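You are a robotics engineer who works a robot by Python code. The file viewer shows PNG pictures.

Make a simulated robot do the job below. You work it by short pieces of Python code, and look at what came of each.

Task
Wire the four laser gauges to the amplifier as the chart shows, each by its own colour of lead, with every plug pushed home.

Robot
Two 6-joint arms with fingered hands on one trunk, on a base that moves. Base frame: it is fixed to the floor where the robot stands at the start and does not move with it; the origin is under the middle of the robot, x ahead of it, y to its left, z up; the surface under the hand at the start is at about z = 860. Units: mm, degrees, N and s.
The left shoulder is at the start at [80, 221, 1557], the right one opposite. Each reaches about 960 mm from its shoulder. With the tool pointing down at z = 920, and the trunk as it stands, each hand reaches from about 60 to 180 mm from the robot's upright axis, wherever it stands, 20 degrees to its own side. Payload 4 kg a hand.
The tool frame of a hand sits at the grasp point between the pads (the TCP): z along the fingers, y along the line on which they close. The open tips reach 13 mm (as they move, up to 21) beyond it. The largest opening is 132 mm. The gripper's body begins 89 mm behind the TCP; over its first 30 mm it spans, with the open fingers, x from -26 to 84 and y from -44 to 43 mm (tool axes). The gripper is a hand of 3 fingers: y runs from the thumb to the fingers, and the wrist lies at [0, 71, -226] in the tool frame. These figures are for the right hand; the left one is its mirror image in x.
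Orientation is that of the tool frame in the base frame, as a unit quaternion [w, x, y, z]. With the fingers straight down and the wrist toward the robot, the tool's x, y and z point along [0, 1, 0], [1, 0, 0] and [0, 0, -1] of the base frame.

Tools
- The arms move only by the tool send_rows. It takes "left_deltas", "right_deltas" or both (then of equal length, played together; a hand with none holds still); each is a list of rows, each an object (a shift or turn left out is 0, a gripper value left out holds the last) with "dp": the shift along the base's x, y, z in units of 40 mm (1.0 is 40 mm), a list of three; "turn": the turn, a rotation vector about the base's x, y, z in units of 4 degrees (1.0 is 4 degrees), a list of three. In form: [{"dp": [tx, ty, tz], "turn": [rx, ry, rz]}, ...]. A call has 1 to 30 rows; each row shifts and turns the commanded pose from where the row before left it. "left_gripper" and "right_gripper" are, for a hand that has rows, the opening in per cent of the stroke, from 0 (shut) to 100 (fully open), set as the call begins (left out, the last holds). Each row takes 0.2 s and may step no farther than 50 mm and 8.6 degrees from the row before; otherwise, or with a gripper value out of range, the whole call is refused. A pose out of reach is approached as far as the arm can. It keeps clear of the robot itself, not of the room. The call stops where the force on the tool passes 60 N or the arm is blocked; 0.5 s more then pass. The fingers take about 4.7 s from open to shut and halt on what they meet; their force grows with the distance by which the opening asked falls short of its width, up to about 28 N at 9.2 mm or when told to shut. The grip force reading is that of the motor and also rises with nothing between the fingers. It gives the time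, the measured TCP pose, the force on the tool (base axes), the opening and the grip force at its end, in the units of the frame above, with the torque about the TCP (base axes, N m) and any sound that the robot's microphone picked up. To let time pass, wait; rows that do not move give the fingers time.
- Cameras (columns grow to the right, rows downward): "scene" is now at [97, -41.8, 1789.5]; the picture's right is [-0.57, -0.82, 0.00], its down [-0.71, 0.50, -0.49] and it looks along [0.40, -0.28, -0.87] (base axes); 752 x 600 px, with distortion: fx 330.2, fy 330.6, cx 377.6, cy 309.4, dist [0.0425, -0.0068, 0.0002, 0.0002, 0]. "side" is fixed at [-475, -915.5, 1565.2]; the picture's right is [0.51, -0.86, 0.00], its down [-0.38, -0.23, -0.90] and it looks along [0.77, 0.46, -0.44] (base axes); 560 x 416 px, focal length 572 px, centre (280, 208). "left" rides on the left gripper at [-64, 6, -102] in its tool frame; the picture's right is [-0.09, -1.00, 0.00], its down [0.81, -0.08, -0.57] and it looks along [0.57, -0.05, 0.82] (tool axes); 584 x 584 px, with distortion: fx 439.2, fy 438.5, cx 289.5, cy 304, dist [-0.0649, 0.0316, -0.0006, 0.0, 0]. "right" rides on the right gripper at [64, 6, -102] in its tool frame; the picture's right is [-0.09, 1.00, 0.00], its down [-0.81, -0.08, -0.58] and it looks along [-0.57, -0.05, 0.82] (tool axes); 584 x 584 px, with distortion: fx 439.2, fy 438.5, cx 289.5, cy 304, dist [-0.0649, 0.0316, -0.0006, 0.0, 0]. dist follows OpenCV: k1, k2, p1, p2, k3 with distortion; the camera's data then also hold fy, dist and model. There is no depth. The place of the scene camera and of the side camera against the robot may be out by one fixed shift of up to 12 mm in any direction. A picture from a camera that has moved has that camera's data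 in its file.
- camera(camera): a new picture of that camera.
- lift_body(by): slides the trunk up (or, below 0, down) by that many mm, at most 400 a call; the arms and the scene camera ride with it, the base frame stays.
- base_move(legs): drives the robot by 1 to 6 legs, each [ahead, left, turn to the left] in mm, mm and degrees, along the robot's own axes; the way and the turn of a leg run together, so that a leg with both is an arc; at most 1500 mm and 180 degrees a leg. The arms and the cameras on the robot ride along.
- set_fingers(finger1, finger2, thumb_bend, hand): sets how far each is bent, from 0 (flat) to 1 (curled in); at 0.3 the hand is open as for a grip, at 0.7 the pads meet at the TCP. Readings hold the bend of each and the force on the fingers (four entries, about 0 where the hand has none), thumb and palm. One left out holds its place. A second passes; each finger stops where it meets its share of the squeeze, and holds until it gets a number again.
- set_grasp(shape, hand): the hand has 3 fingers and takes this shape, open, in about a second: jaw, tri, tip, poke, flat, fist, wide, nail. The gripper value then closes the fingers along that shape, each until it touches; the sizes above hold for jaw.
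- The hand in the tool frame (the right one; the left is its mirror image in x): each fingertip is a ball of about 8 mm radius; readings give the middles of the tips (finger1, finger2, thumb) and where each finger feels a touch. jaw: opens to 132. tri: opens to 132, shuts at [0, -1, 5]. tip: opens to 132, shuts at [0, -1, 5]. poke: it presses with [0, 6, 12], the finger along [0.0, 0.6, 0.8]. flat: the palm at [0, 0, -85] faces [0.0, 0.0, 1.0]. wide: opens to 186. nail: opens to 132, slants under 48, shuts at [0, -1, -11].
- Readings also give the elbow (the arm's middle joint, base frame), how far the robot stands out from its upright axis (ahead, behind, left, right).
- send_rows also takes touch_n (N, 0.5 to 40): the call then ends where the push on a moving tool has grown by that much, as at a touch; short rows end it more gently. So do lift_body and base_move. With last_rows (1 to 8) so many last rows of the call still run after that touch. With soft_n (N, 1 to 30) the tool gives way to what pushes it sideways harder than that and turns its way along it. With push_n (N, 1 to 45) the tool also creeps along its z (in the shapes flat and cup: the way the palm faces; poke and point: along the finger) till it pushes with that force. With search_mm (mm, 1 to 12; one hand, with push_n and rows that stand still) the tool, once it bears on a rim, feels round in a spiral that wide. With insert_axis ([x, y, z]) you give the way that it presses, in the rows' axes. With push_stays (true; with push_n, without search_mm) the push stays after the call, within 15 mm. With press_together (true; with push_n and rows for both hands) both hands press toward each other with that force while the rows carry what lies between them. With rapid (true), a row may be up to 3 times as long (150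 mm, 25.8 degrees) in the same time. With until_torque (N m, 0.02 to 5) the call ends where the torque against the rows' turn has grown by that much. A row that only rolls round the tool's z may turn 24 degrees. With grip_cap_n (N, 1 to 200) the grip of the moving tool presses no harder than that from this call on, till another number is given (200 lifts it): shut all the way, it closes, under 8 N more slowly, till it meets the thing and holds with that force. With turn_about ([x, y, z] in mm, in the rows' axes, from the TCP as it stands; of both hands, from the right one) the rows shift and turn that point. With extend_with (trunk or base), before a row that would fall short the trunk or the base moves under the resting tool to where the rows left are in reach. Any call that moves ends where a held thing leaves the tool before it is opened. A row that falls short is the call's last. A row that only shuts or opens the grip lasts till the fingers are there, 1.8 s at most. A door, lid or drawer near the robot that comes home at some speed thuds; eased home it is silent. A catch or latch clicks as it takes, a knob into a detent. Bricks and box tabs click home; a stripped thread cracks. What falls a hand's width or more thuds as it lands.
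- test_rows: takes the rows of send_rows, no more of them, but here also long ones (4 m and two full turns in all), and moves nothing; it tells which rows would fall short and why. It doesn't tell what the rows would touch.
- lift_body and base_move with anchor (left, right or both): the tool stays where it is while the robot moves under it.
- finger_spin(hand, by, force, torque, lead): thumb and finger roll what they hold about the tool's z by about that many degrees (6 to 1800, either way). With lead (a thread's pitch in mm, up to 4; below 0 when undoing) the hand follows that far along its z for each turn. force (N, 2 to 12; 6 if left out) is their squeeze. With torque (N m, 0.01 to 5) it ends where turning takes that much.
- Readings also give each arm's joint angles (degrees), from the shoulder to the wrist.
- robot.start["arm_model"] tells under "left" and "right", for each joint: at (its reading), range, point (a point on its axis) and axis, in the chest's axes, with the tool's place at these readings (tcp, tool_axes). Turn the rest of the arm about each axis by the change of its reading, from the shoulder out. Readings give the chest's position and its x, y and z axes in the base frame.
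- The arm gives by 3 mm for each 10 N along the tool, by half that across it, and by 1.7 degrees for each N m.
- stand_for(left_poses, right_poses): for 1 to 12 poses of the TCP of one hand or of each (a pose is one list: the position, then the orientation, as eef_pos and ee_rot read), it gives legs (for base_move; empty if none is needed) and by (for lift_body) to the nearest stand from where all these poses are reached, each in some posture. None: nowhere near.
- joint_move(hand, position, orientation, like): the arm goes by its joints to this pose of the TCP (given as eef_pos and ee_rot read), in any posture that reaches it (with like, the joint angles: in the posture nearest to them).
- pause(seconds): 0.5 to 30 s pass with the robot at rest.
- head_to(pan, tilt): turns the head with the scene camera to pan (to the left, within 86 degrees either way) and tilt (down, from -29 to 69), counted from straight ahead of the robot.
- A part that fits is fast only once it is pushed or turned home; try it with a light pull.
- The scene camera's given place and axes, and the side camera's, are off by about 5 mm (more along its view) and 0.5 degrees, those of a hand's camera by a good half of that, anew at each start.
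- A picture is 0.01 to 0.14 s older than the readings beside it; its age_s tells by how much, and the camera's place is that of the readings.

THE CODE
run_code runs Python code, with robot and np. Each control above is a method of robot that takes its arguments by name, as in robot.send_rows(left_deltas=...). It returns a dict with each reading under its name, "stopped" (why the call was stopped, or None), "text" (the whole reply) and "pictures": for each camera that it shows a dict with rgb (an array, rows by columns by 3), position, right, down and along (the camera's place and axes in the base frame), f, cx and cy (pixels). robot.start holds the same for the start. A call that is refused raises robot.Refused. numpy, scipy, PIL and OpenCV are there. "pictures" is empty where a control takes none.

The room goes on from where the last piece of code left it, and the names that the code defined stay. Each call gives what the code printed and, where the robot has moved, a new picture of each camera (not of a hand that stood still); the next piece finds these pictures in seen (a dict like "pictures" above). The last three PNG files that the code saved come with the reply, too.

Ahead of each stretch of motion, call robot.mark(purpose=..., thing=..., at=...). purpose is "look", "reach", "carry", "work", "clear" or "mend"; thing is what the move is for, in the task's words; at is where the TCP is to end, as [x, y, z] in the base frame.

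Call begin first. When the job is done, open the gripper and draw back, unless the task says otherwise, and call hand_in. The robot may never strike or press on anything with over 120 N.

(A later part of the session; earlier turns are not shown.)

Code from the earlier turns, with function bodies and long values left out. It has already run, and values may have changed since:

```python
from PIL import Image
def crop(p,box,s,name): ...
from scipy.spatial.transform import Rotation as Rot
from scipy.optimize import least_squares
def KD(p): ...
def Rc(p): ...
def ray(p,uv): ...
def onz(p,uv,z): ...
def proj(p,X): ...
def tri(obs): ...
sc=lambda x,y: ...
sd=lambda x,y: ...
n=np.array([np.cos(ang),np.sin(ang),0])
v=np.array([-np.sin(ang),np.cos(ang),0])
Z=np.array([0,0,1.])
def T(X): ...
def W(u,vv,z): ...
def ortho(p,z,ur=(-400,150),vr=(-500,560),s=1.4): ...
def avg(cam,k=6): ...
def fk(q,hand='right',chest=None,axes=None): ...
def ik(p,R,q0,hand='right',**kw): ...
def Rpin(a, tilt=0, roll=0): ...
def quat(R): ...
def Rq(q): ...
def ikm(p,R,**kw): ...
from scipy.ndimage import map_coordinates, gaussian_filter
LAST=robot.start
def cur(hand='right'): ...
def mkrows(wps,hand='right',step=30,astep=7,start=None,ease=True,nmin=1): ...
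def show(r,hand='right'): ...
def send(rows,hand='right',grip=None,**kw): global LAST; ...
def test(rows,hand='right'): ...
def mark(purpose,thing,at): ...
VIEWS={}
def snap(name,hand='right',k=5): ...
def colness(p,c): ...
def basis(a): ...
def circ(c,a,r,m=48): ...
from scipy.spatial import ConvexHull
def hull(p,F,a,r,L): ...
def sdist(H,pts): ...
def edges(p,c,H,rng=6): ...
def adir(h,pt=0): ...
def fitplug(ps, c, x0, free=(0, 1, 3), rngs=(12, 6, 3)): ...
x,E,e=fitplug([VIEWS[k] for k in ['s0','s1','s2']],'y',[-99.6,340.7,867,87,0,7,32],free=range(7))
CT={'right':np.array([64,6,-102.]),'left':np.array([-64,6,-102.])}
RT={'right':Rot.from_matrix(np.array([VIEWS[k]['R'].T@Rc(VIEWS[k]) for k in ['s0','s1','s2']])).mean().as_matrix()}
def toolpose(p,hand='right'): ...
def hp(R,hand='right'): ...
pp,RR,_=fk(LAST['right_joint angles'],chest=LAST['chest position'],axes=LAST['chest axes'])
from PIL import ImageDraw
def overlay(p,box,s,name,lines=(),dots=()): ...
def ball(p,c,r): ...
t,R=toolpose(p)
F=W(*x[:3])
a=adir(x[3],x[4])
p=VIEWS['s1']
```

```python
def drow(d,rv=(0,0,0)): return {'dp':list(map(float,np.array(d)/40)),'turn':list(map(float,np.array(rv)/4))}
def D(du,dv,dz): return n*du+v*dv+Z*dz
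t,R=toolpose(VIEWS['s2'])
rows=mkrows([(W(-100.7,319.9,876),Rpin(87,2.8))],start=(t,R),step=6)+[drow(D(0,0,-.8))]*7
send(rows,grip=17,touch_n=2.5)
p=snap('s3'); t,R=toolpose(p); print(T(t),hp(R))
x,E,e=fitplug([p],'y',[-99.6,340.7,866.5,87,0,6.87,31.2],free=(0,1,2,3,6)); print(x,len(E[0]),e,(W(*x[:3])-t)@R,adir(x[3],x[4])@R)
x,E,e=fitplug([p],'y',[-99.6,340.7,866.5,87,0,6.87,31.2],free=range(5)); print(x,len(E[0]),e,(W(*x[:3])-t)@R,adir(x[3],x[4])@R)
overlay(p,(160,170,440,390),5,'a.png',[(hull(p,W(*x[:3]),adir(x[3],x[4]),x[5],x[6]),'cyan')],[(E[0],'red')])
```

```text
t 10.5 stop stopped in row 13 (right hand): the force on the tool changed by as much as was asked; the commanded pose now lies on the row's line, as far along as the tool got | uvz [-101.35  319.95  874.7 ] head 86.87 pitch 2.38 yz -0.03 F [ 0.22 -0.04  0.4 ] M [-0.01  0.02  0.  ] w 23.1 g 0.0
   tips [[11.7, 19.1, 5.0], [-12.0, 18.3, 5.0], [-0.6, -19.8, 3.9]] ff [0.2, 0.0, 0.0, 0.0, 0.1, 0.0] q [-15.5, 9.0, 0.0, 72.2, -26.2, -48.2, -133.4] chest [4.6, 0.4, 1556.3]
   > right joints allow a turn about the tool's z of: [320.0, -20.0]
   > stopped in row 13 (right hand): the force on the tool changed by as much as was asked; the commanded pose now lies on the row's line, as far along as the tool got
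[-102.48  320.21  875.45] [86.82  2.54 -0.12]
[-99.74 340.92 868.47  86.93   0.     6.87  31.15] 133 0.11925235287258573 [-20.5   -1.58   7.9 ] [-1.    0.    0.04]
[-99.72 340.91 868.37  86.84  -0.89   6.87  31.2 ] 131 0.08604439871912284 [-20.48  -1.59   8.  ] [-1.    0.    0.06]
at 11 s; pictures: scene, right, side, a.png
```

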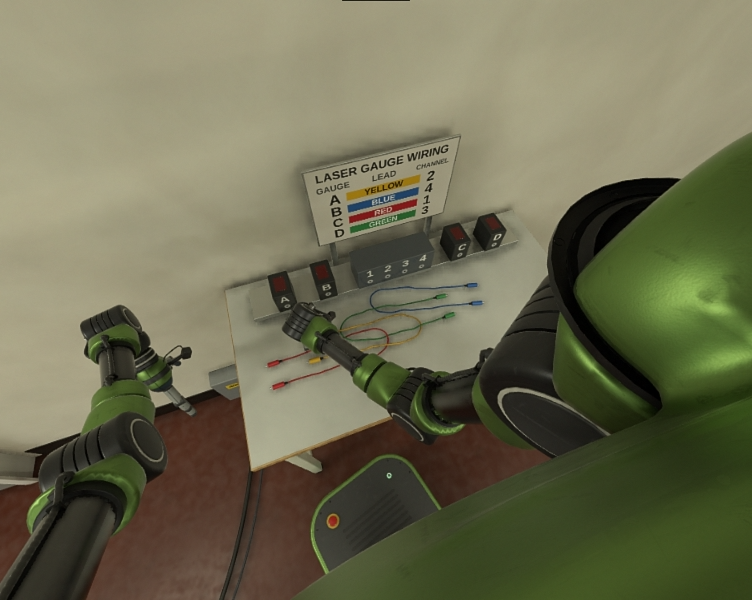

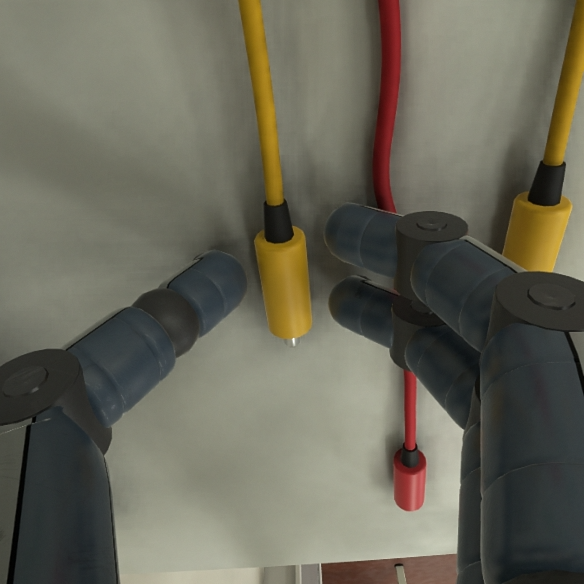

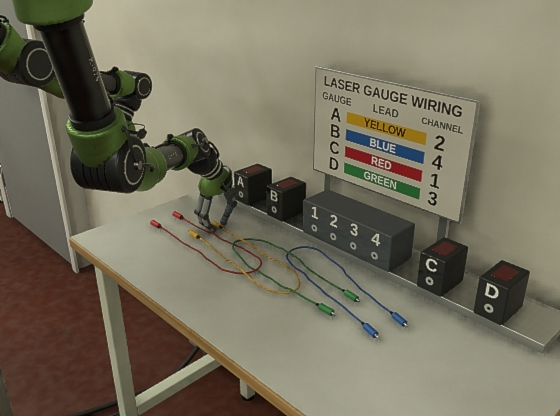

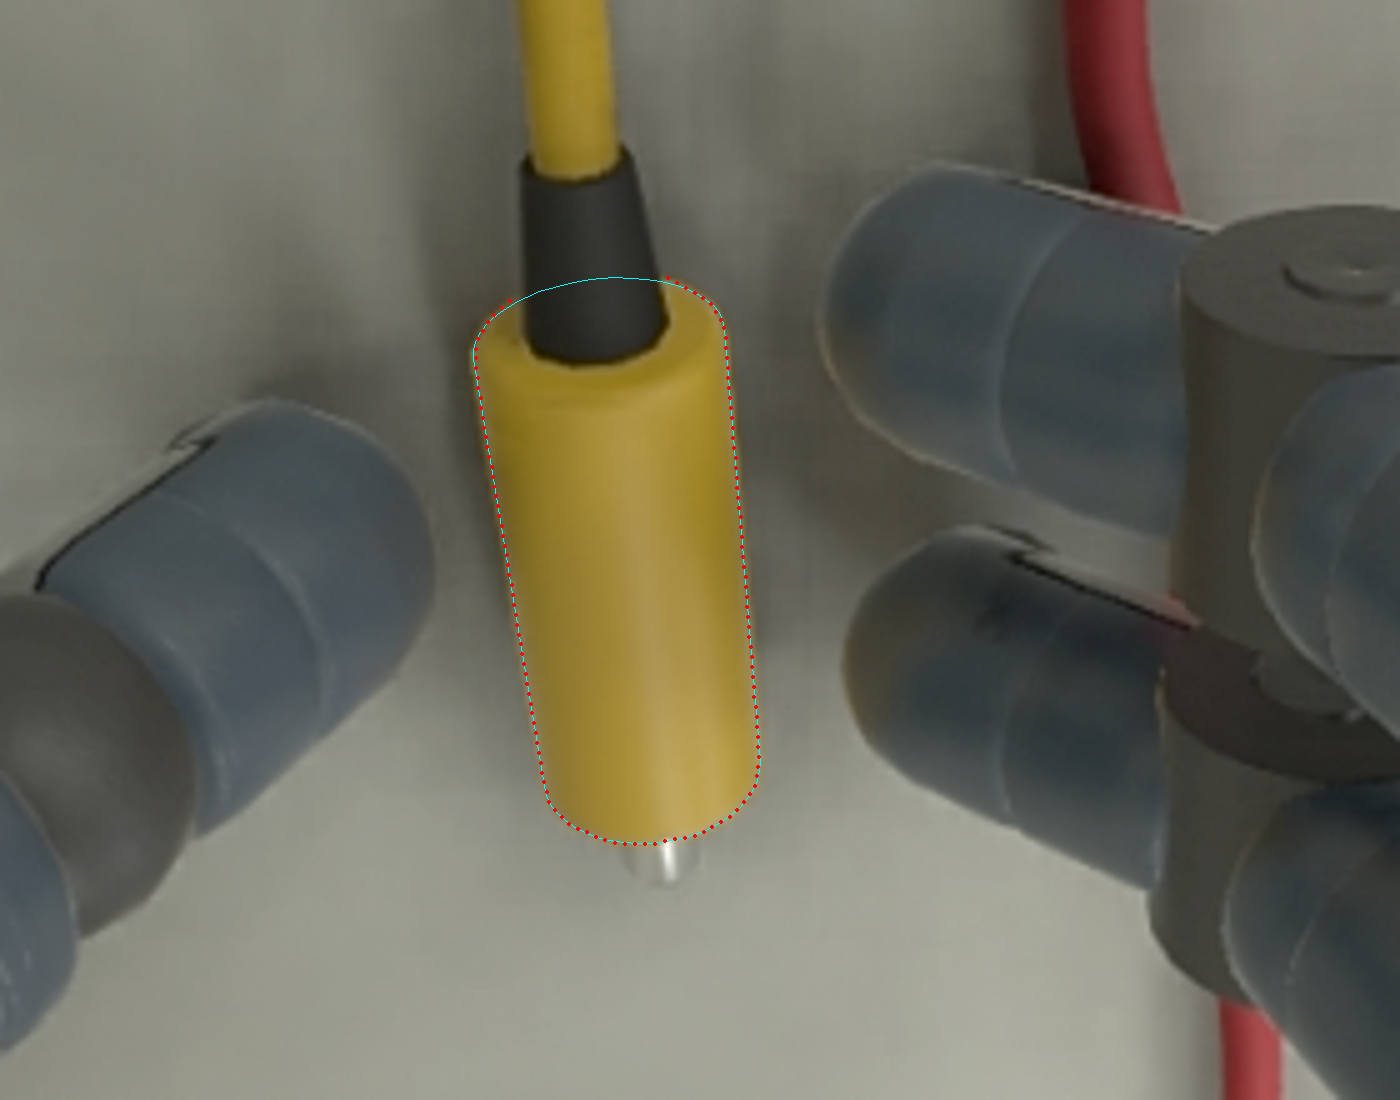

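```python
Z0={'dp':[0,0,0]}
send([drow(D(.3,0,-.3))]*2+[Z0],push_n=3)
send([Z0]*6,grip=0)
def held(p,c,hand='right',name='a.png',x0=None,box=(180,190,420,400)):
    t,R=toolpose(p,hand); sg=-1 if hand=='right' else 1
    if x0 is None:
        h=hp(R,hand); x0=np.r_[T(t+R@np.array([sg*20.7,-.7,7])),h[0],h[1]-2.5,6.87,31.2]
    x,E,e=fitplug([p],c,x0,free=(0,1,3),rngs=(12,6))
    x,E,e=fitplug([p],c,x,free=range(5),rngs=(3,2,2))
    F=W(*x[:3]);a=adir(x[3],x[4]); at=a@R
    print('tcp',T(t),hp(R,hand),'plug',x[:5],'n',len(E[0]),'e %.2f'%e,'| in tool F',(F-t)@R,'ang y,z',np.degrees(np.arcsin(at[1:])),'tip',(F+a*10-t)@R)
    if name: overlay(p,box,4,name,[(hull(p,F,a,x[5],x[6]),'cyan'),(ball(p,F+a*7.3,2.7),'cyan')],[(E[0],'red')])
    return (F-t)@R,at
p=snap('s4'); held(p,'y');
```

```text
t 11.4 stop None | uvz [-101.01  321.38  874.3 ] head 86.87 pitch 2.38 yz -0.03 F [-0.76  0.52  6.4 ] M [-0.08  0.17 -0.03] w 23.6 g 0.0
   tips [[12.7, 20.3, 5.1], [-12.0, 18.3, 5.0], [-0.6, -19.8, 3.9]] ff [5.4, 0.0, 0.1, 0.0, 0.1, 0.0] q [-15.4, 9.3, 0.0, 71.5, -26.4, -47.9, -133.3] chest [3.0, -0.1, 1556.3]
   > right_touch: [[15.7, 18.9, 14.8], -, -]
   > right joints allow a turn about the tool's z of: [140.0, -20.0]
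t 13.6 stop None | uvz [-100.65  321.58  873.9 ] head 86.78 pitch 2.57 yz -0.16 F [ 0.23 -0.46  1.8 ] M [-0.03  0.06  0.02] w 11.1 g 27.9
   tips [[11.9, 12.3, 4.6], [-11.9, 11.1, 5.1], [0.2, -11.0, 2.0]] ff [14.3, 13.1, 0.0, 0.0, 23.4, 0.1] q [-15.4, 9.2, 0.0, 71.6, -26.4, -47.9, -133.2] chest [5.1, 0.1, 1557.2]
   > left_mean force: [-0.07, -0.16, -0.2]
   > right_mean force: [-0.89, 0.11, 3.57]
   > right_touch: [[12.9, 7.7, 6.7], [-10.9, 6.6, 6.0], [0.2, -6.5, 5.4]]
   > right joints allow a turn about the tool's z of: [140.0, -20.0]
tcp [-101.59  320.72  872.95] [86.8   2.53 -0.17] plug [-97.22 348.54 856.77  81.74 -12.65] n 103 e 0.65 | in tool F [-27.28  -2.76  17.41] ang y,z [-4.9  15.19] tip [-36.89  -3.61  20.03]
at 14 s; pictures: scene, right, side, a.png
```

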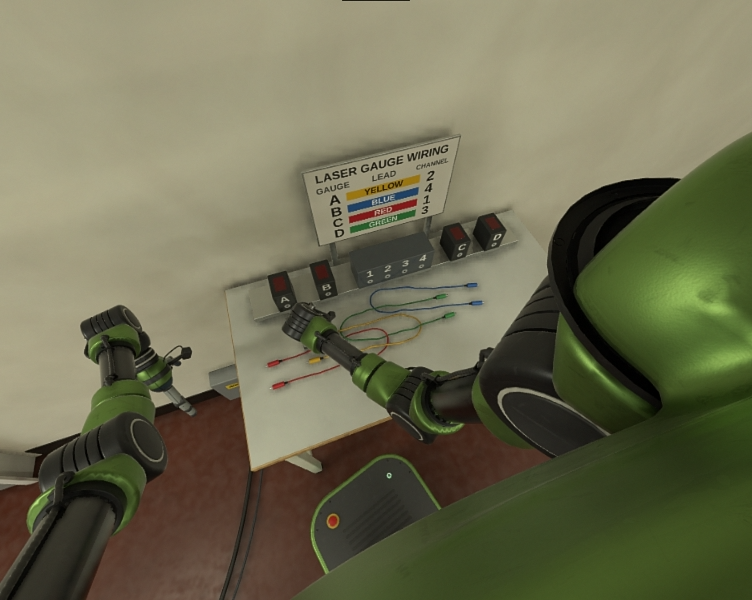

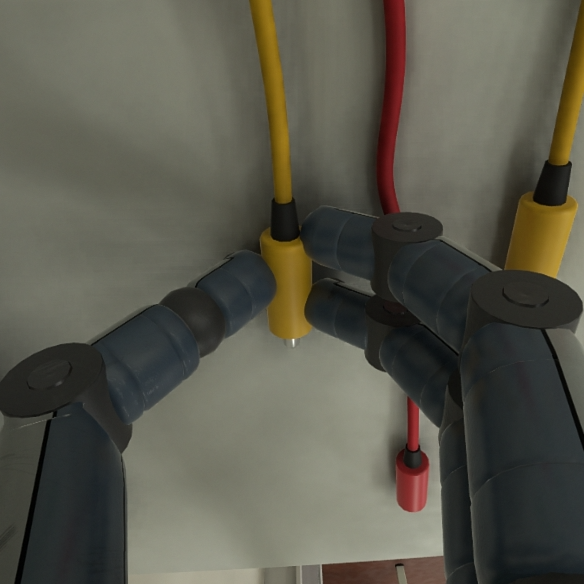

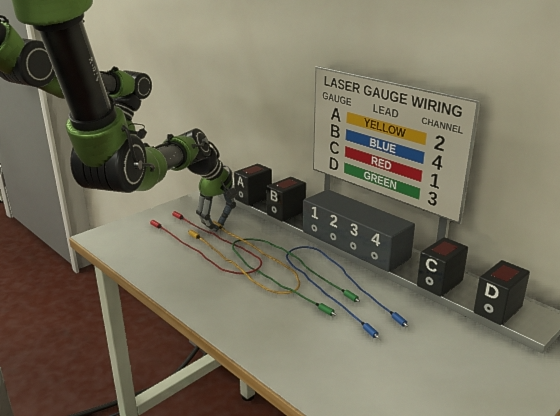

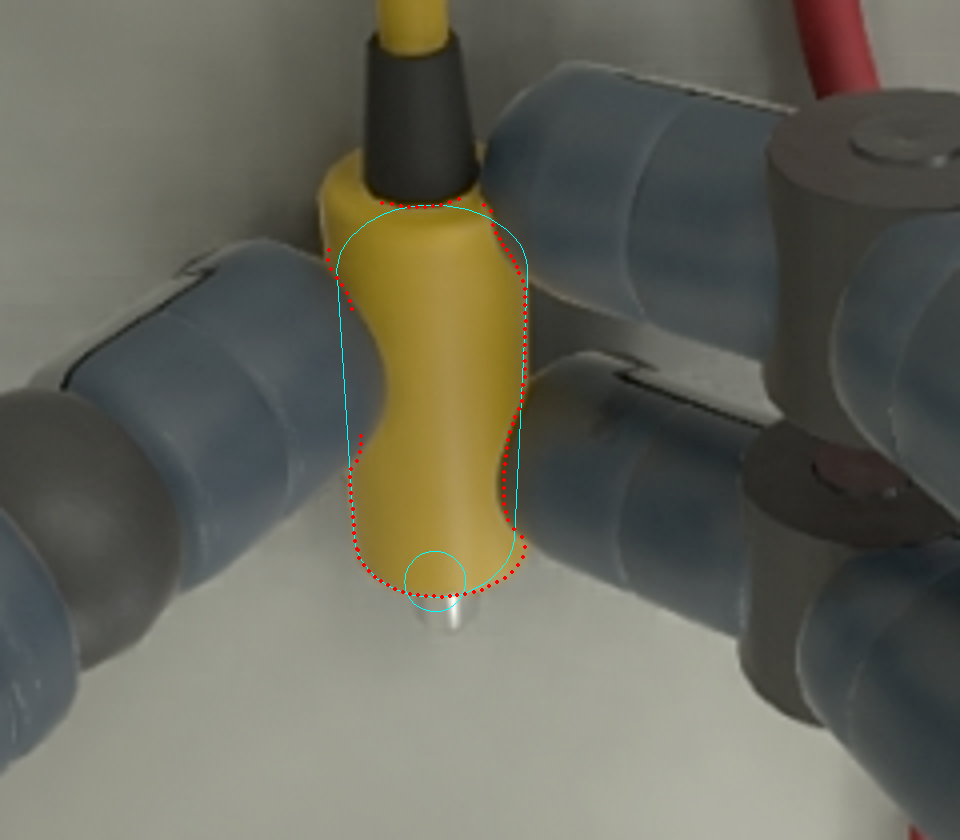

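```python
def fitplug(ps,c,x0,free=(0,1,3),rngs=(12,6,3),hand='right'):
    x=np.array(x0,float); free=list(free)
    Hf=lambda p,x:hull(p,W(*x[:3]),adir(x[3],x[4]),x[5],x[6])
    def ch(uv): return uv[ConvexHull(uv).vertices]
    for rng in rngs:
        E=[]
        for p in ps:
            e=edges(p,c,Hf(p,x),rng); a=adir(x[3],x[4]); F=W(*x[:3])
            occ=[hull(p,F-a*31.5,a,4.6,14)]
            if 'tips' in p:
                t,R=toolpose(p,hand); occ+=[ch(ball(p,t+R@cc,8.9)) for cc in p['tips']]
            for o in occ: e=e[sdist(o,e)>0]
            E.append(e)
        def f(y):
            xx=x.copy(); xx[free]=y; return np.concatenate([sdist(Hf(p,xx),e) for p,e in zip(ps,E)])
        r=least_squares(f,x[free],loss='soft_l1' if rng>3 else 'cauchy',f_scale=.3); x[free]=r.x
    return x,E,float(np.median(np.abs(r.fun)))
def held(p,c,hand='right',name='a.png',F0=(20.7,-.7,7.5),dp=-2.5,dh=0,box=(180,190,420,400)):
    t,R=toolpose(p,hand); sg=-1 if hand=='right' else 1
    h=hp(R,hand); x0=np.r_[T(t+R@(np.array(F0)*[sg,1,1])),h[0]+dh,h[1]+dp,6.87,31.2]
    x,E,e=fitplug([p],c,x0,free=(0,1,3),rngs=(9,5),hand=hand)
    x,E,e=fitplug([p],c,x,free=range(5),rngs=(3,2,2),hand=hand)
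    F=W(*x[:3]);a=adir(x[3],x[4]); at=a@R
    print('tcp',T(t),hp(R,hand),'plug',x[:5],'n',len(E[0]),'e %.2f'%e,'| in tool F',(F-t)@R,'ang y,z',np.degrees(np.arcsin(at[1:])),'tip',(F+a*10-t)@R,'px',proj(p,F),proj(p,F-a*31.2))
    if name: overlay(p,box,4,name,[(hull(p,F,a,x[5],x[6]),'cyan'),(ball(p,F+a*7.3,2.7),'cyan')],[(E[0],'red')])
    return (F-t)@R,at
held(p,'y');
mark('carry','yellow plug to gauge A',W(-12,357,913))
t,R=toolpose(p)
send(mkrows([(t+D(0,0,8),R),(t+D(3,4,22),Rpin(80,2.8))],start=(t,R),step=8))
p=snap('s5'); held(p,'y',name='b.png');
```

```text
tcp [-101.59  320.72  872.95] [86.8   2.53 -0.17] plug [-98.93 341.59 866.18  84.2    1.53] n 61 e 0.09 | in tool F [-20.67  -1.47   7.69] ang y,z [-2.6   1.01] tip [-30.66  -1.92   7.87] px [290.25 324.35] [284.99 235.76]
t 15.0 stop None | uvz [-98.52 325.58 895.4 ] head 80.19 pitch 2.54 yz 0.15 F [0.77 0.21 0.3 ] M [0.03 0.02 0.  ] w 11.1 g 28.6
   tips [[11.9, 12.3, 4.6], [-11.9, 11.1, 5.1], [0.2, -11.0, 2.0]] ff [12.1, 13.0, 0.0, 0.0, 23.1, 0.0] q [-16.6, 9.7, 0.0, 74.5, -29.5, -54.7, -126.5] chest [3.8, 1.4, 1558.0]
   > right_touch: [[11.9, 6.8, 4.9], [-10.6, 6.5, 6.2], [-0.3, -6.9, 5.3]]
   > right joints allow a turn about the tool's z of: [320.0, -30.0]
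tcp [-98.07 325.09 893.99] [80.09  2.58 -0.06] plug [-93.01 345.19 887.31  77.51   0.2 ] n 60 e 0.07 | in tool F [-20.35  -1.51   7.6 ] ang y,z [-2.58  2.37] tip [-30.33  -1.96   8.02] px [290.02 323.75] [284.67 236.16]
at 15 s; pictures: scene, right, side, a.png, b.png
```

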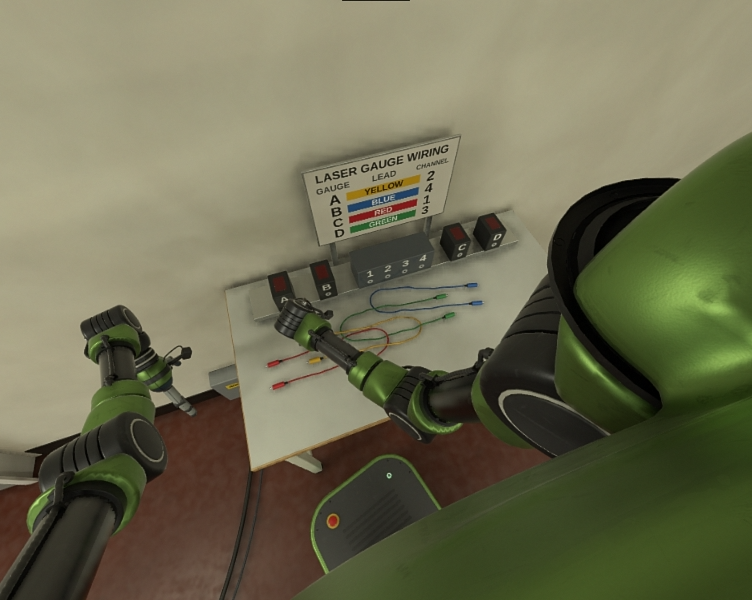

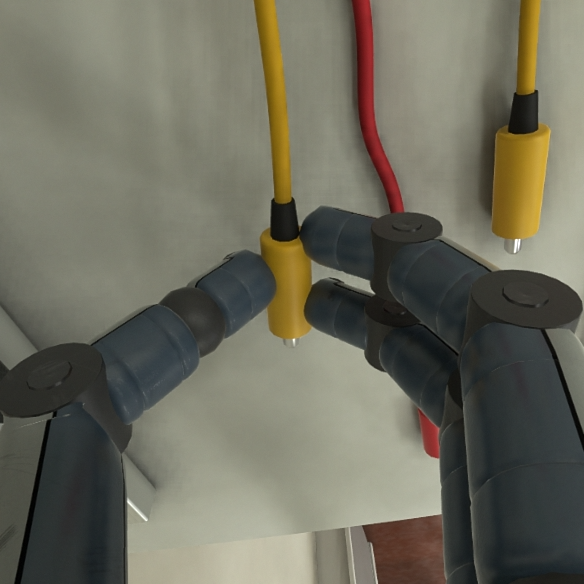

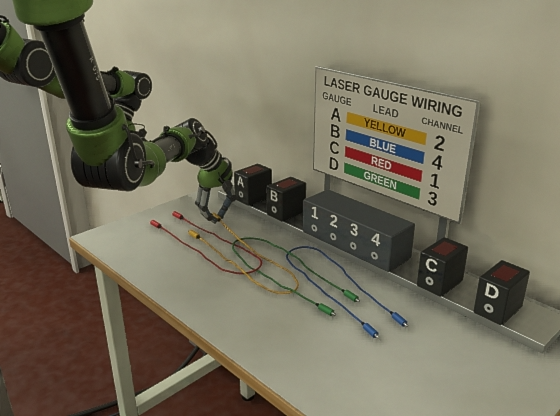

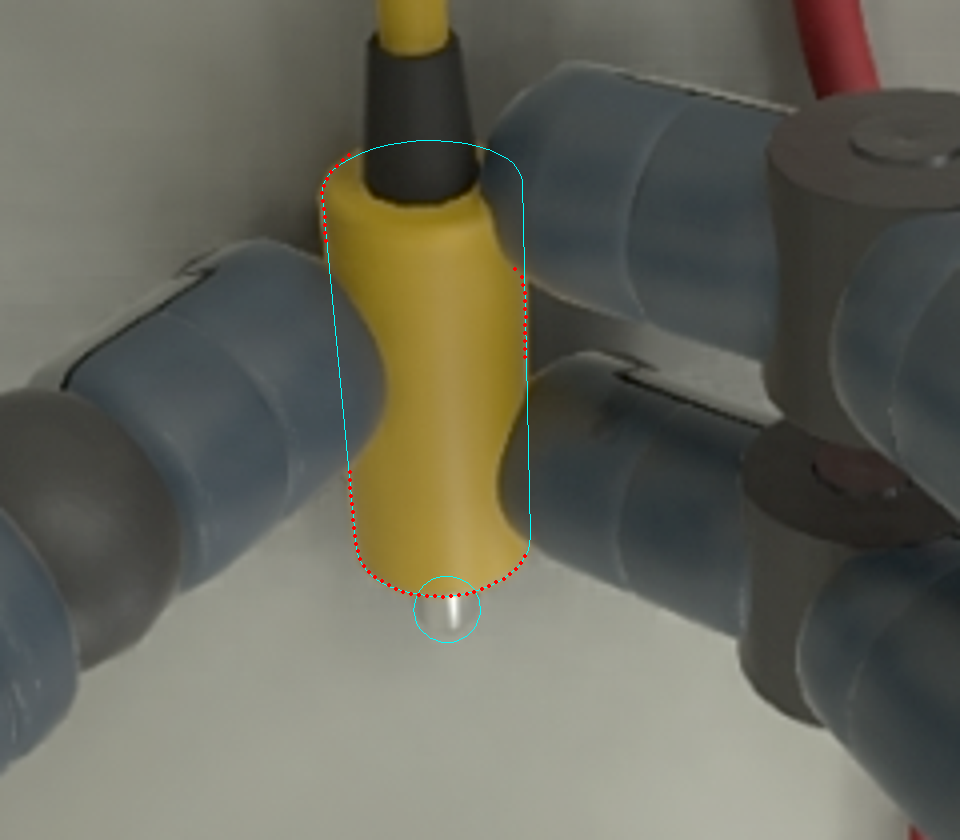

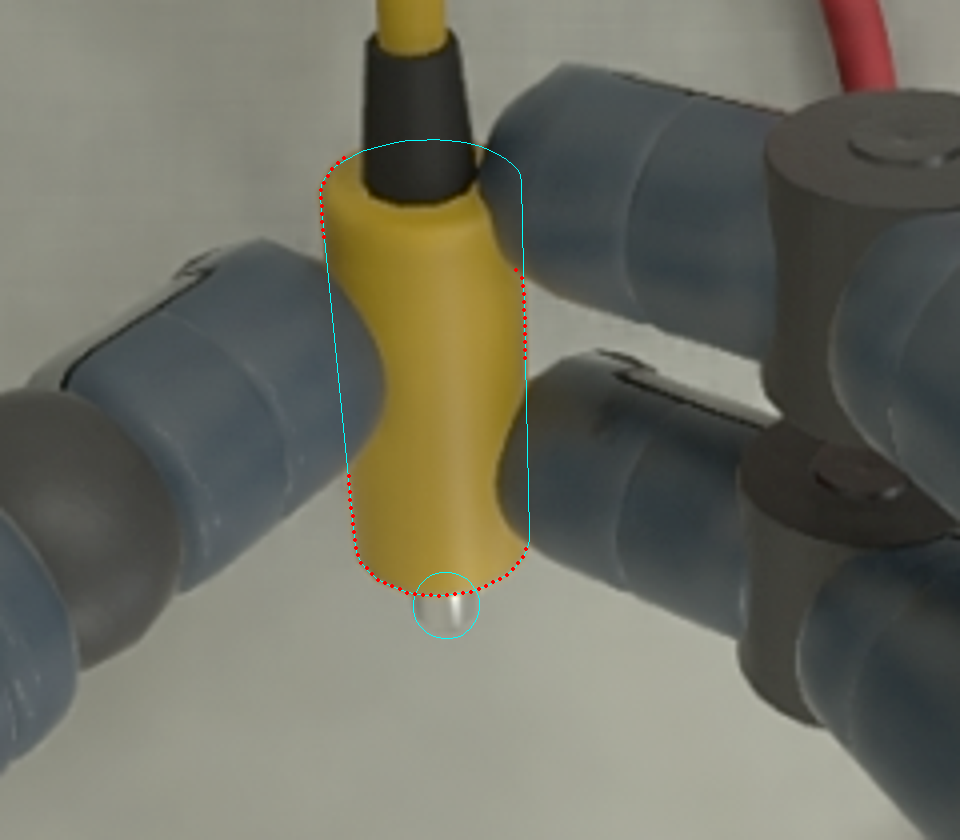

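```python
RR_=9.
def ringedges(p,c,r,rng=6,occ=()):
    I=p['rgbf']; G=I.min(-1); sat=I.max(-1)-I.min(-1)
    uv=proj(p,circ(c,n,r,90)); c0=proj(p,c); out=[]; ts=np.arange(-rng-3,rng+3.01,.25)
    for k,q in enumerate(uv):
        e=uv[(k+1)%90]-uv[k-1]; N=np.array([e[1],-e[0]]); N/=np.linalg.norm(N)
        if N@(q-c0)<0: N=-N
        Q=q+ts[:,None]*N
        if Q.min()<1 or Q.max()>582: continue
        pr=map_coordinates(G,[Q[:,1],Q[:,0]],order=1); st=map_coordinates(sat,[Q[:,1],Q[:,0]],order=1)
        g=pr[:-8]-pr[8:]; g[:8]=0; g[-8:]=0; i=g.argmax()+4
        if i<10 or i>len(ts)-11: continue
        hi,lo=pr[i-10],pr[i+10]
        if hi-lo<15 or lo>.6*hi or st[i-10:i+11].max()>22: continue
        mid=(hi+lo)/2; seg=pr[i-10:i+11]; j=np.where(seg<mid)[0][0]
        out.append(q+(ts[i-10+j-1]+.25*(seg[j-1]-mid)/(seg[j-1]-seg[j]))*N)
    e=np.array(out)
    for o in occ: e=e[sdist(o,e)>0]
    return e
def chull(uv): return uv[ConvexHull(uv).vertices]
def fitring(p,x0,free=(0,1,2),rngs=(8,4,2),occ=()):
    x=np.array(x0,float); free=list(free)
    for it,rng in enumerate(rngs):
        e=ringedges(p,W(*x[:3]),x[3],rng,occ); fr=[1,2] if it==0 else free
        def f(y):
            xx=x.copy(); xx[fr]=y; return sdist(chull(proj(p,circ(W(*xx[:3]),n,xx[3],120))),e)
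        r=least_squares(f,x[fr],loss='soft_l1' if rng>3 else 'cauchy',f_scale=.3); x[fr]=r.x
    return x,e,float(np.median(np.abs(r.fun)))
def onu(p,uv,u):
    o,d=ray(p,uv); return T(o+d*(u-T(o)[0])/(d@n))
for u_ in [5,7,9,11]:
    for k,uv in [('s0',(441,471)),('s1',(357.5,468))]:
        x,e,m=fitring(VIEWS[k],np.r_[onu(VIEWS[k],uv,u_),9],free=(1,2,3),rngs=(4,3,2)); print(k,x,len(e),round(m,2))
def posefor(Ft,at,tipW,roll=0,hand='right'):
    R0=Rpin(0,0,roll) if hand=='right' else RpinL(0,0,roll)
    a=R0@at; ax=np.cross(a,n); R=Rot.from_rotvec(ax/np.linalg.norm(ax)*np.arcsin(np.linalg.norm(ax))).as_matrix()@R0
    return tipW-R@(Ft+at*10),R
Ft,at=held(VIEWS['s5'],'y',name=None)
t,R=toolpose(VIEWS['s5'])
for roll in [0,10,15]:
    pp,RR=posefor(Ft,at,W(22,357,906),roll); print(roll,T(pp),hp(RR),ikm(pp,RR))
    test(mkrows([(pp,RR)],start=(t,R)))
```

```text
s0 [  5.   237.99 914.44   8.61] 90 0.11
s1 [  5.   355.98 911.34   8.74] 90 0.06
s0 [  7.   234.67 912.03   8.77] 90 0.11
s1 [  7.   356.14 909.99   8.84] 90 0.06
s0 [  9.   231.36 909.61   8.93] 90 0.11
s1 [  9.   356.29 908.64   8.95] 90 0.06
s0 [ 11.   228.04 907.2    9.09] 90 0.11
s1 [ 11.   356.45 907.29   9.05] 90 0.06
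tcp [-98.07 325.09 893.99] [80.09  2.58 -0.06] plug [-93.01 345.19 887.31  77.51   0.2 ] n 60 e 0.07 | in tool F [-20.35  -1.51   7.6 ] ang y,z [-2.58  2.37] tip [-30.33  -1.96   8.02] px [290.02 323.75] [284.67 236.16]
0 [ -8.7  357.59 912.75] [ 2.58  2.37 -0.05] (array([-17.04,  49.56,   0.  ,  12.11, -35.4 , -80.04, -47.38]), np.float64(19.434831499047927))
right hand would fall short: row 12, 13, 14 (row 12: the arm is stretched; short by 9.0 mm and 6.0 degrees; the last pose is in reach with the trunk moved by -50.0 mm; with extend_with the robot looks for a place from which the rows are in reach)
right fingertips at the last pose, as now bent (base frame): [[657.0, -94.0, 909.0], [680.0, -100.0, 909.0], [663.0, -120.0, 912.0]]
10 [ -8.7  356.41 912.75] [2.13 2.78 9.94] (array([-13.89,  49.63,   0.  ,  12.11, -28.75, -75.19, -51.48]), np.float64(4.001879637890657))
every row is in reach
right fingertips at the last pose, as now bent (base frame): [[657.0, -94.0, 911.0], [680.0, -100.0, 912.0], [663.0, -120.0, 910.0]]
15 [ -8.7  355.82 912.67] [ 1.88  2.96 14.93] (array([-12.13,  44.02,   0.  ,  23.46, -24.37, -77.41, -56.5 ]), np.float64(8.158172868637306e-13))
every row is in reach
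right fingertips at the last pose, as now bent (base frame): [[657.0, -95.0, 913.0], [680.0, -101.0, 913.0], [663.0, -121.0, 909.0]]
at 15 s; pictures: scene, side
```

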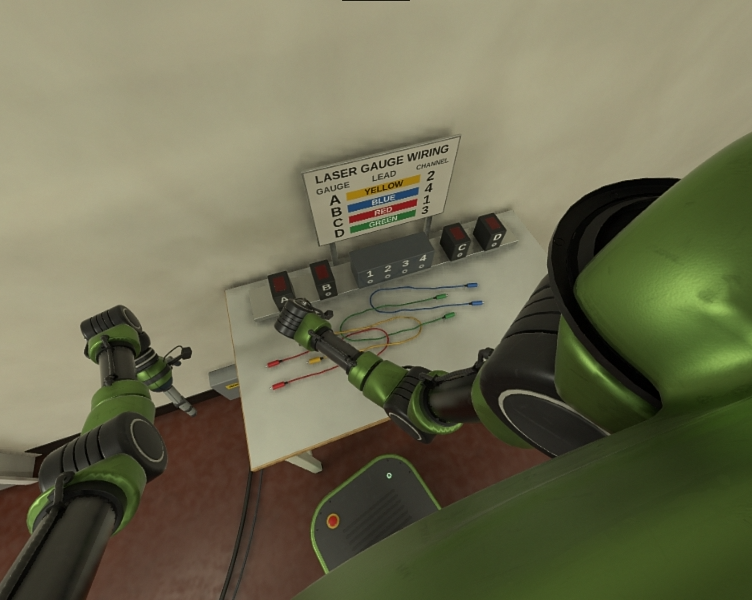

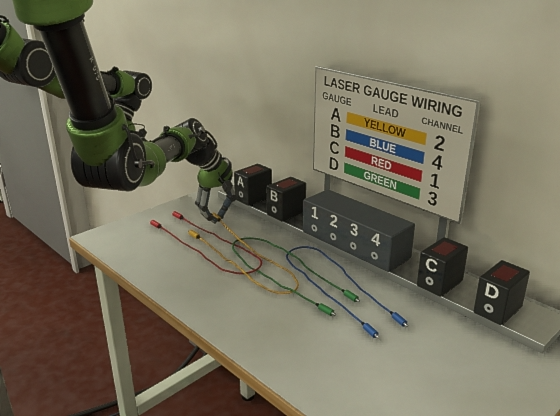

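```python
SK={'A':np.array([11.5,356.5,907])}
pp,RR=posefor(Ft,at,W(*SK['A'])-n*14,20)
send(mkrows([(pp,RR)],start=(t,R)))
def aim(name,c,sk,hand='right',u=None,rr=9.05,**kw):
    p=snap(name,hand); Ft,at=held(p,c,hand,name=None,**kw); t,R=toolpose(p,hand); F=t+R@Ft; a=R@at
    occ=[hull(p,F+a*.5,a,7.6,32),chull(np.vstack([ball(p,F+a*7.3,3.4),ball(p,F,3.4)]))]+[chull(ball(p,t+R@cc,9)) for cc in p['tips']]
    x,e,m=fitring(p,np.r_[sk,rr],occ=occ); S=W(*x[:3]); tip=F+a*10
    print('ring',x[:3],len(e),round(m,2),'| socket - tip',T(S)-T(tip))
    c0=proj(p,F+a*4).astype(int)
    overlay(p,(c0[0]-90,c0[1]-120,c0[0]+90,c0[1]+80),6,'a.png',[(hull(p,F,a,6.87,31.2),'cyan'),(ball(p,F+a*7.3,2.7),'cyan'),(proj(p,circ(S,n,rr)),'lime'),(proj(p,circ(S,n,3.2)),'lime')],[(e,'red')])
    return Ft,at,t,R,S
Ft,at,t,R,S=aim('s6','y',SK['A'],F0=(20.4,-1.5,7.6),dh=-2.6)
```

```text
t 18.2 stop None | uvz [-32.5  353.85 915.7 ] head 1.52 pitch 3.55 yz 20.10 F [ 0.17  0.15 -0.4 ] M [0.01 0.   0.02] w 11.2 g 27.6
   tips [[11.9, 12.3, 4.6], [-11.9, 11.1, 5.1], [-0.2, -11.7, 2.8]] ff [11.9, 12.5, 0.0, 0.0, 23.1, 0.0] q [-11.4, 30.5, 0.0, 48.8, -19.5, -85.0, -61.9] chest [4.7, 0.6, 1555.8]
   > right_touch: [[10.7, 7.0, 4.7], [-11.2, 6.4, 6.5], [0.1, -7.6, 4.9]]
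   > right joints allow a turn about the tool's z of: [40.0, -100.0]
tcp [-32.72 354.5  914.31] [ 1.52  3.46 20.1 ] plug [-11.73 356.37 907.79   0.34   1.01] n 63 e 0.10 | in tool F [-20.6   -1.45   7.76] ang y,z [-1.95  1.89] tip [-30.59  -1.79   8.09] px [290.3  324.05] [283.76 236.31]
ring [ 12.02 356.21 907.78] 90 0.07 | socket - tip [13.75 -0.21 -0.19]
at 18 s; pictures: scene, right, side, a.png
```

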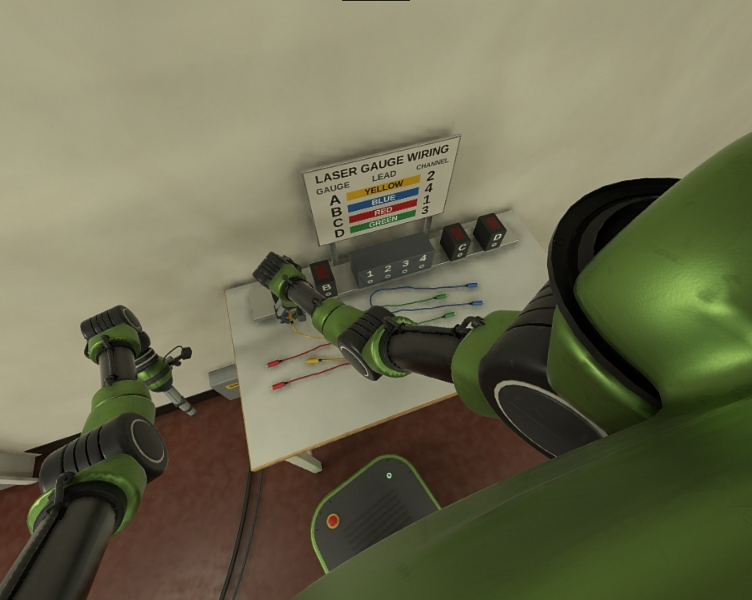

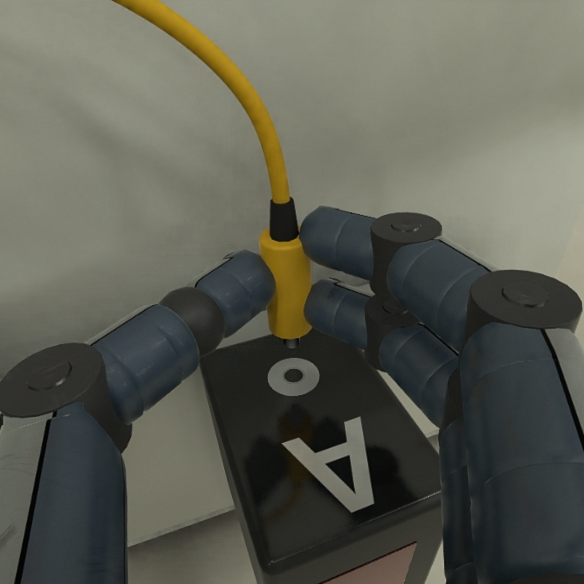

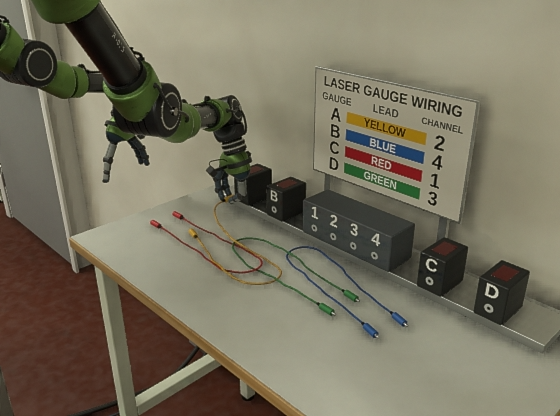

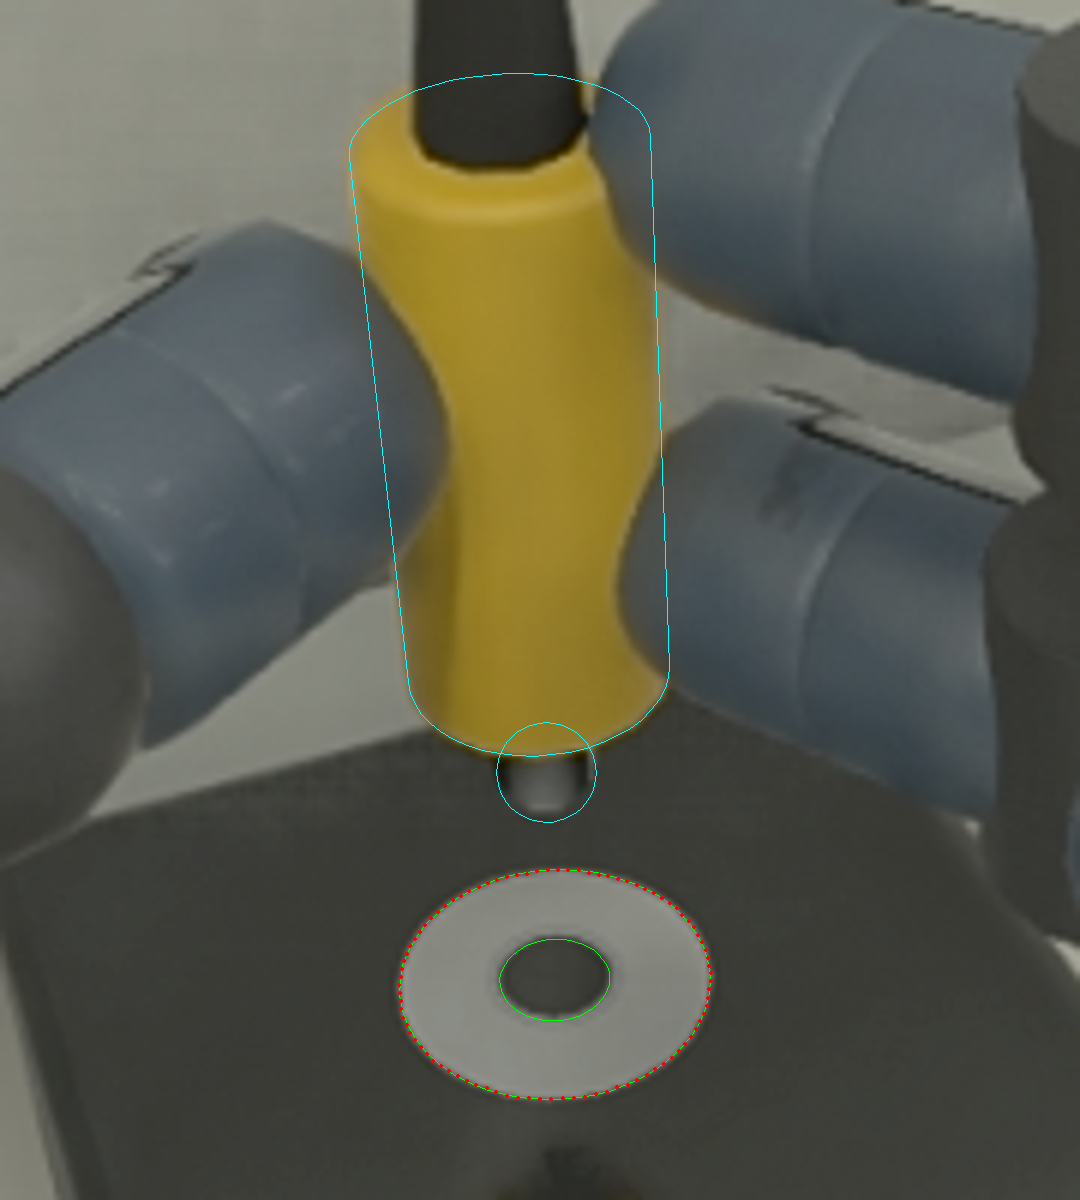

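```python
mark('work','push the yellow plug into gauge A',t+n*23.75)
rows=[drow(D(2,-.05,-.1)),drow(D(3.5,-.05,-.1)),drow(D(3.5,-.05,0)),drow(D(2.5,-.05,0))]+[drow(D(1,0,0))]*12
send(rows,touch_n=4)
SK['A']=T(S)
Ft,at,t,R,S=aim('s7','y',SK['A'],F0=(20.4,-1.5,7.6),dh=-2.)
```

```text
t 21.5 stop stopped in row 13 (right hand): the force on the tool changed by as much as was asked; the commanded pose now lies on the row's line, as far along as the tool got | uvz [-13.87 355.05 914.2 ] head 1.52 pitch 3.55 yz 20.10 F [-2.17  0.35  1.9 ] M [-0.02 -0.05 -0.02] w 11.1 g 27.7
   tips [[11.9, 12.3, 4.6], [-11.9, 11.1, 5.1], [-0.2, -11.7, 2.8]] ff [12.1, 14.5, 0.1, 0.0, 24.3, 0.1] q [-10.5, 35.0, 0.0, 41.0, -19.7, -81.5, -61.5] chest [4.4, 0.8, 1555.9]
   > right_touch: [[10.7, 7.0, 4.5], [-11.6, 5.1, 6.3], [-0.4, -6.8, 4.8]]
   > right joints allow a turn about the tool's z of: [20.0, -100.0]
   > stopped in row 13 (right hand): the force on the tool changed by as much as was asked; the commanded pose now lies on the row's line, as far along as the tool got
tcp [-15.14 353.77 912.63] [ 1.63  3.41 20.08] plug [  5.28 355.54 906.41   1.16   0.59] n 63 e 0.12 | in tool F [-20.05  -1.44   7.38] ang y,z [-1.4   2.49] tip [-30.04  -1.68   7.82] px [290.18 323.4 ] [282.48 235.74]
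ring [ 11.16 355.49 907.12] 55 0.06 | socket - tip [-4.11 -0.26  0.6 ]
at 22 s; pictures: scene, right, side, a.png
```

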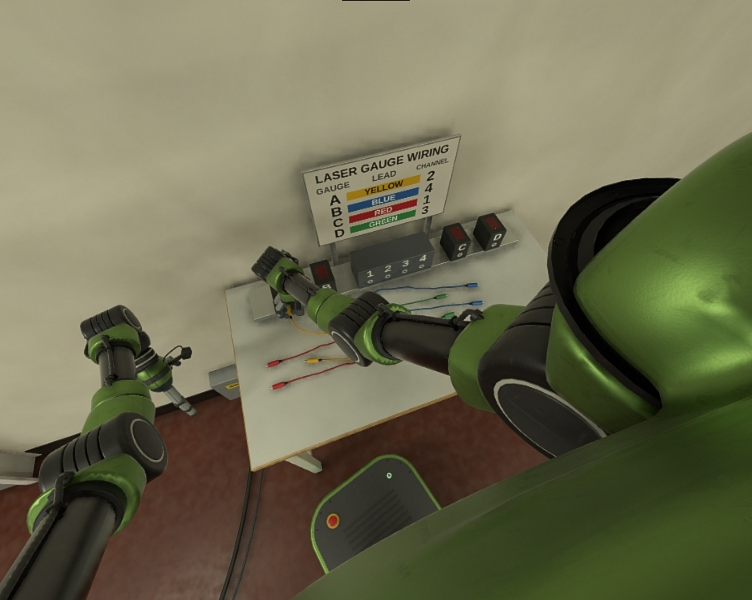

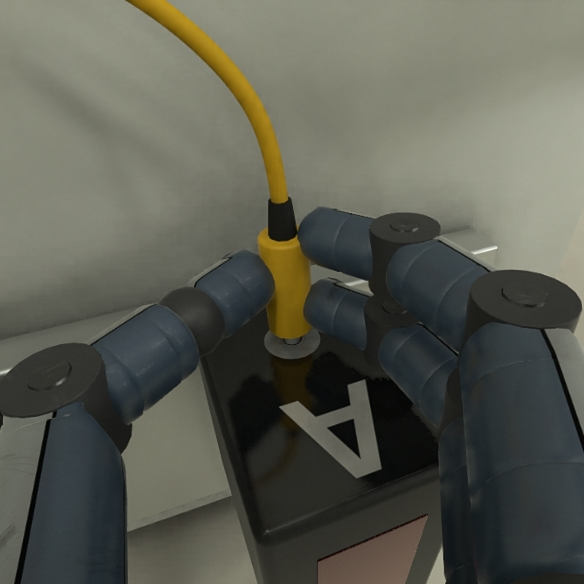

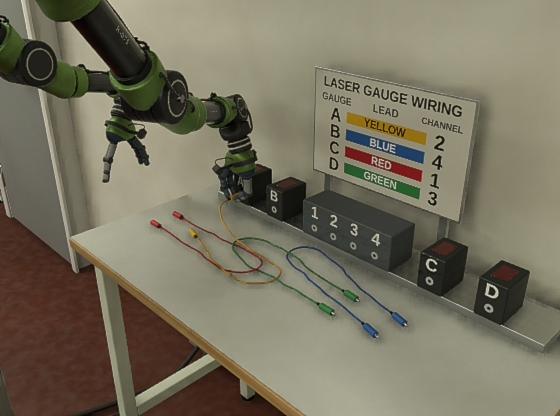

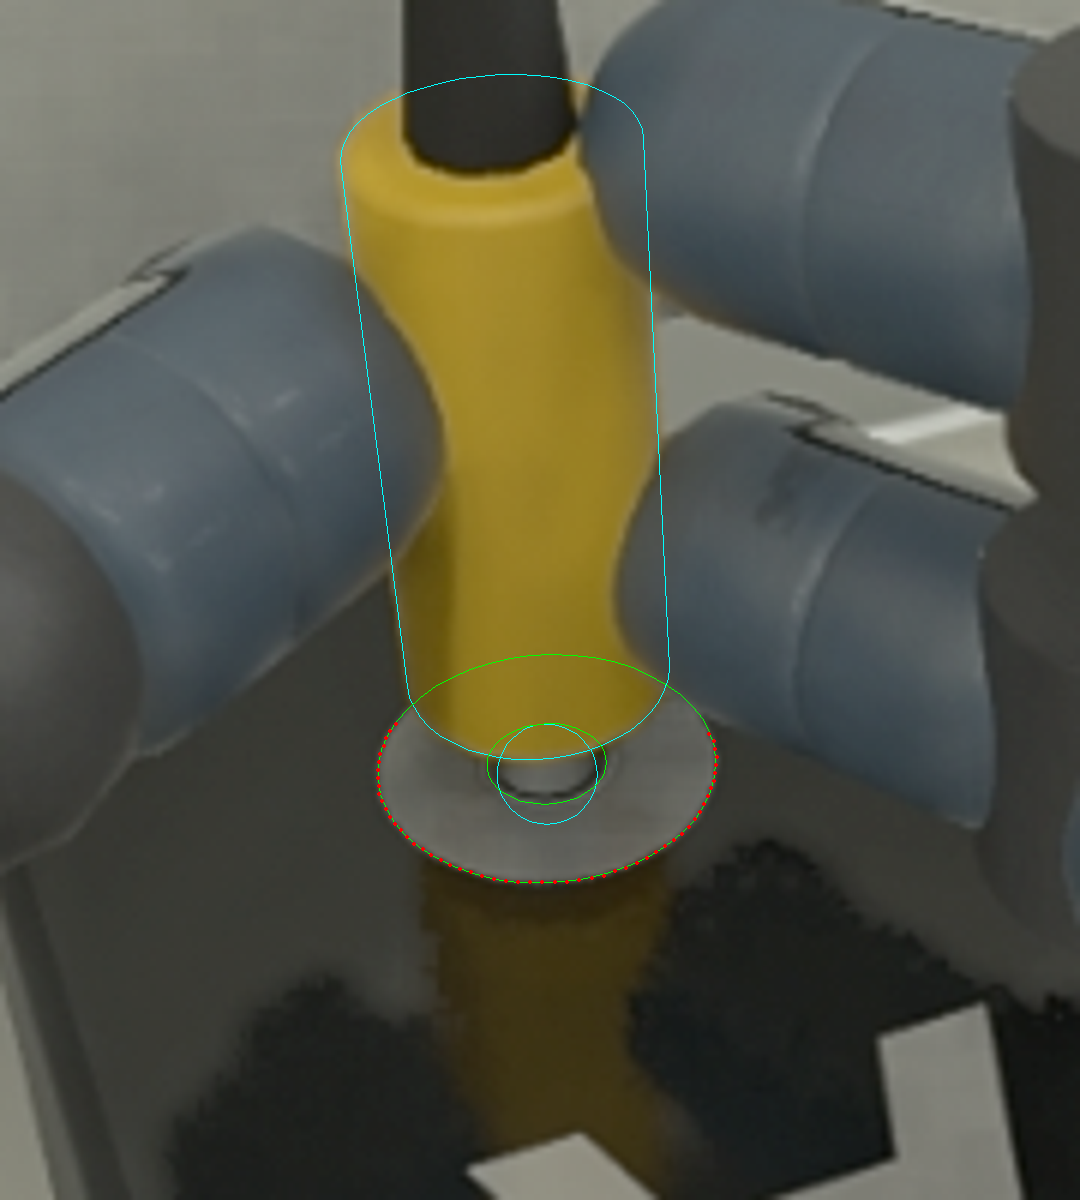

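```python
send([drow(D(.8,0,.3))]+[drow(D(.8,0,0))]*11,touch_n=16)
Ft,at,t,R,S=aim('s8','y',SK['A'],F0=(20.4,-1.5,7.6),dh=-2.)
```

```text
t 24.5 stop None | uvz [ -7.59 355.19 914.4 ] head 1.38 pitch 3.08 yz 19.95 F [-8.64  0.15  2.7 ] M [ 0.01 -0.02  0.04] w 10.4 g 27.8
   tips [[11.9, 10.8, 4.4], [-11.4, 10.5, 5.3], [0.5, -13.0, 3.8]] ff [11.4, 14.0, 0.0, 0.0, 23.4, 0.0] q [-10.2, 37.8, 0.0, 35.9, -19.7, -79.7, -60.9] chest [3.5, -0.1, 1557.8]
   > right_touch: [[12.2, 6.6, 4.9], [-10.5, 6.1, 6.1], [-0.4, -7.3, 5.4]]
   > right joints allow a turn about the tool's z of: [10.0, -100.0]
   > heard: snap
tcp [ -8.12 354.53 912.35] [ 1.37  3.08 19.92] plug [ 11.87 356.03 905.95   1.43   1.28] n 62 e 0.07 | in tool F [-19.65  -1.59   7.37] ang y,z [-0.56  1.72] tip [-29.64  -1.68   7.67] px [289.58 322.45] [280.11 233.85]
ring [ 11.48 355.9  906.69] 29 0.06 | socket - tip [-10.39  -0.38   0.52]
at 25 s; pictures: scene, right, side, a.png
```

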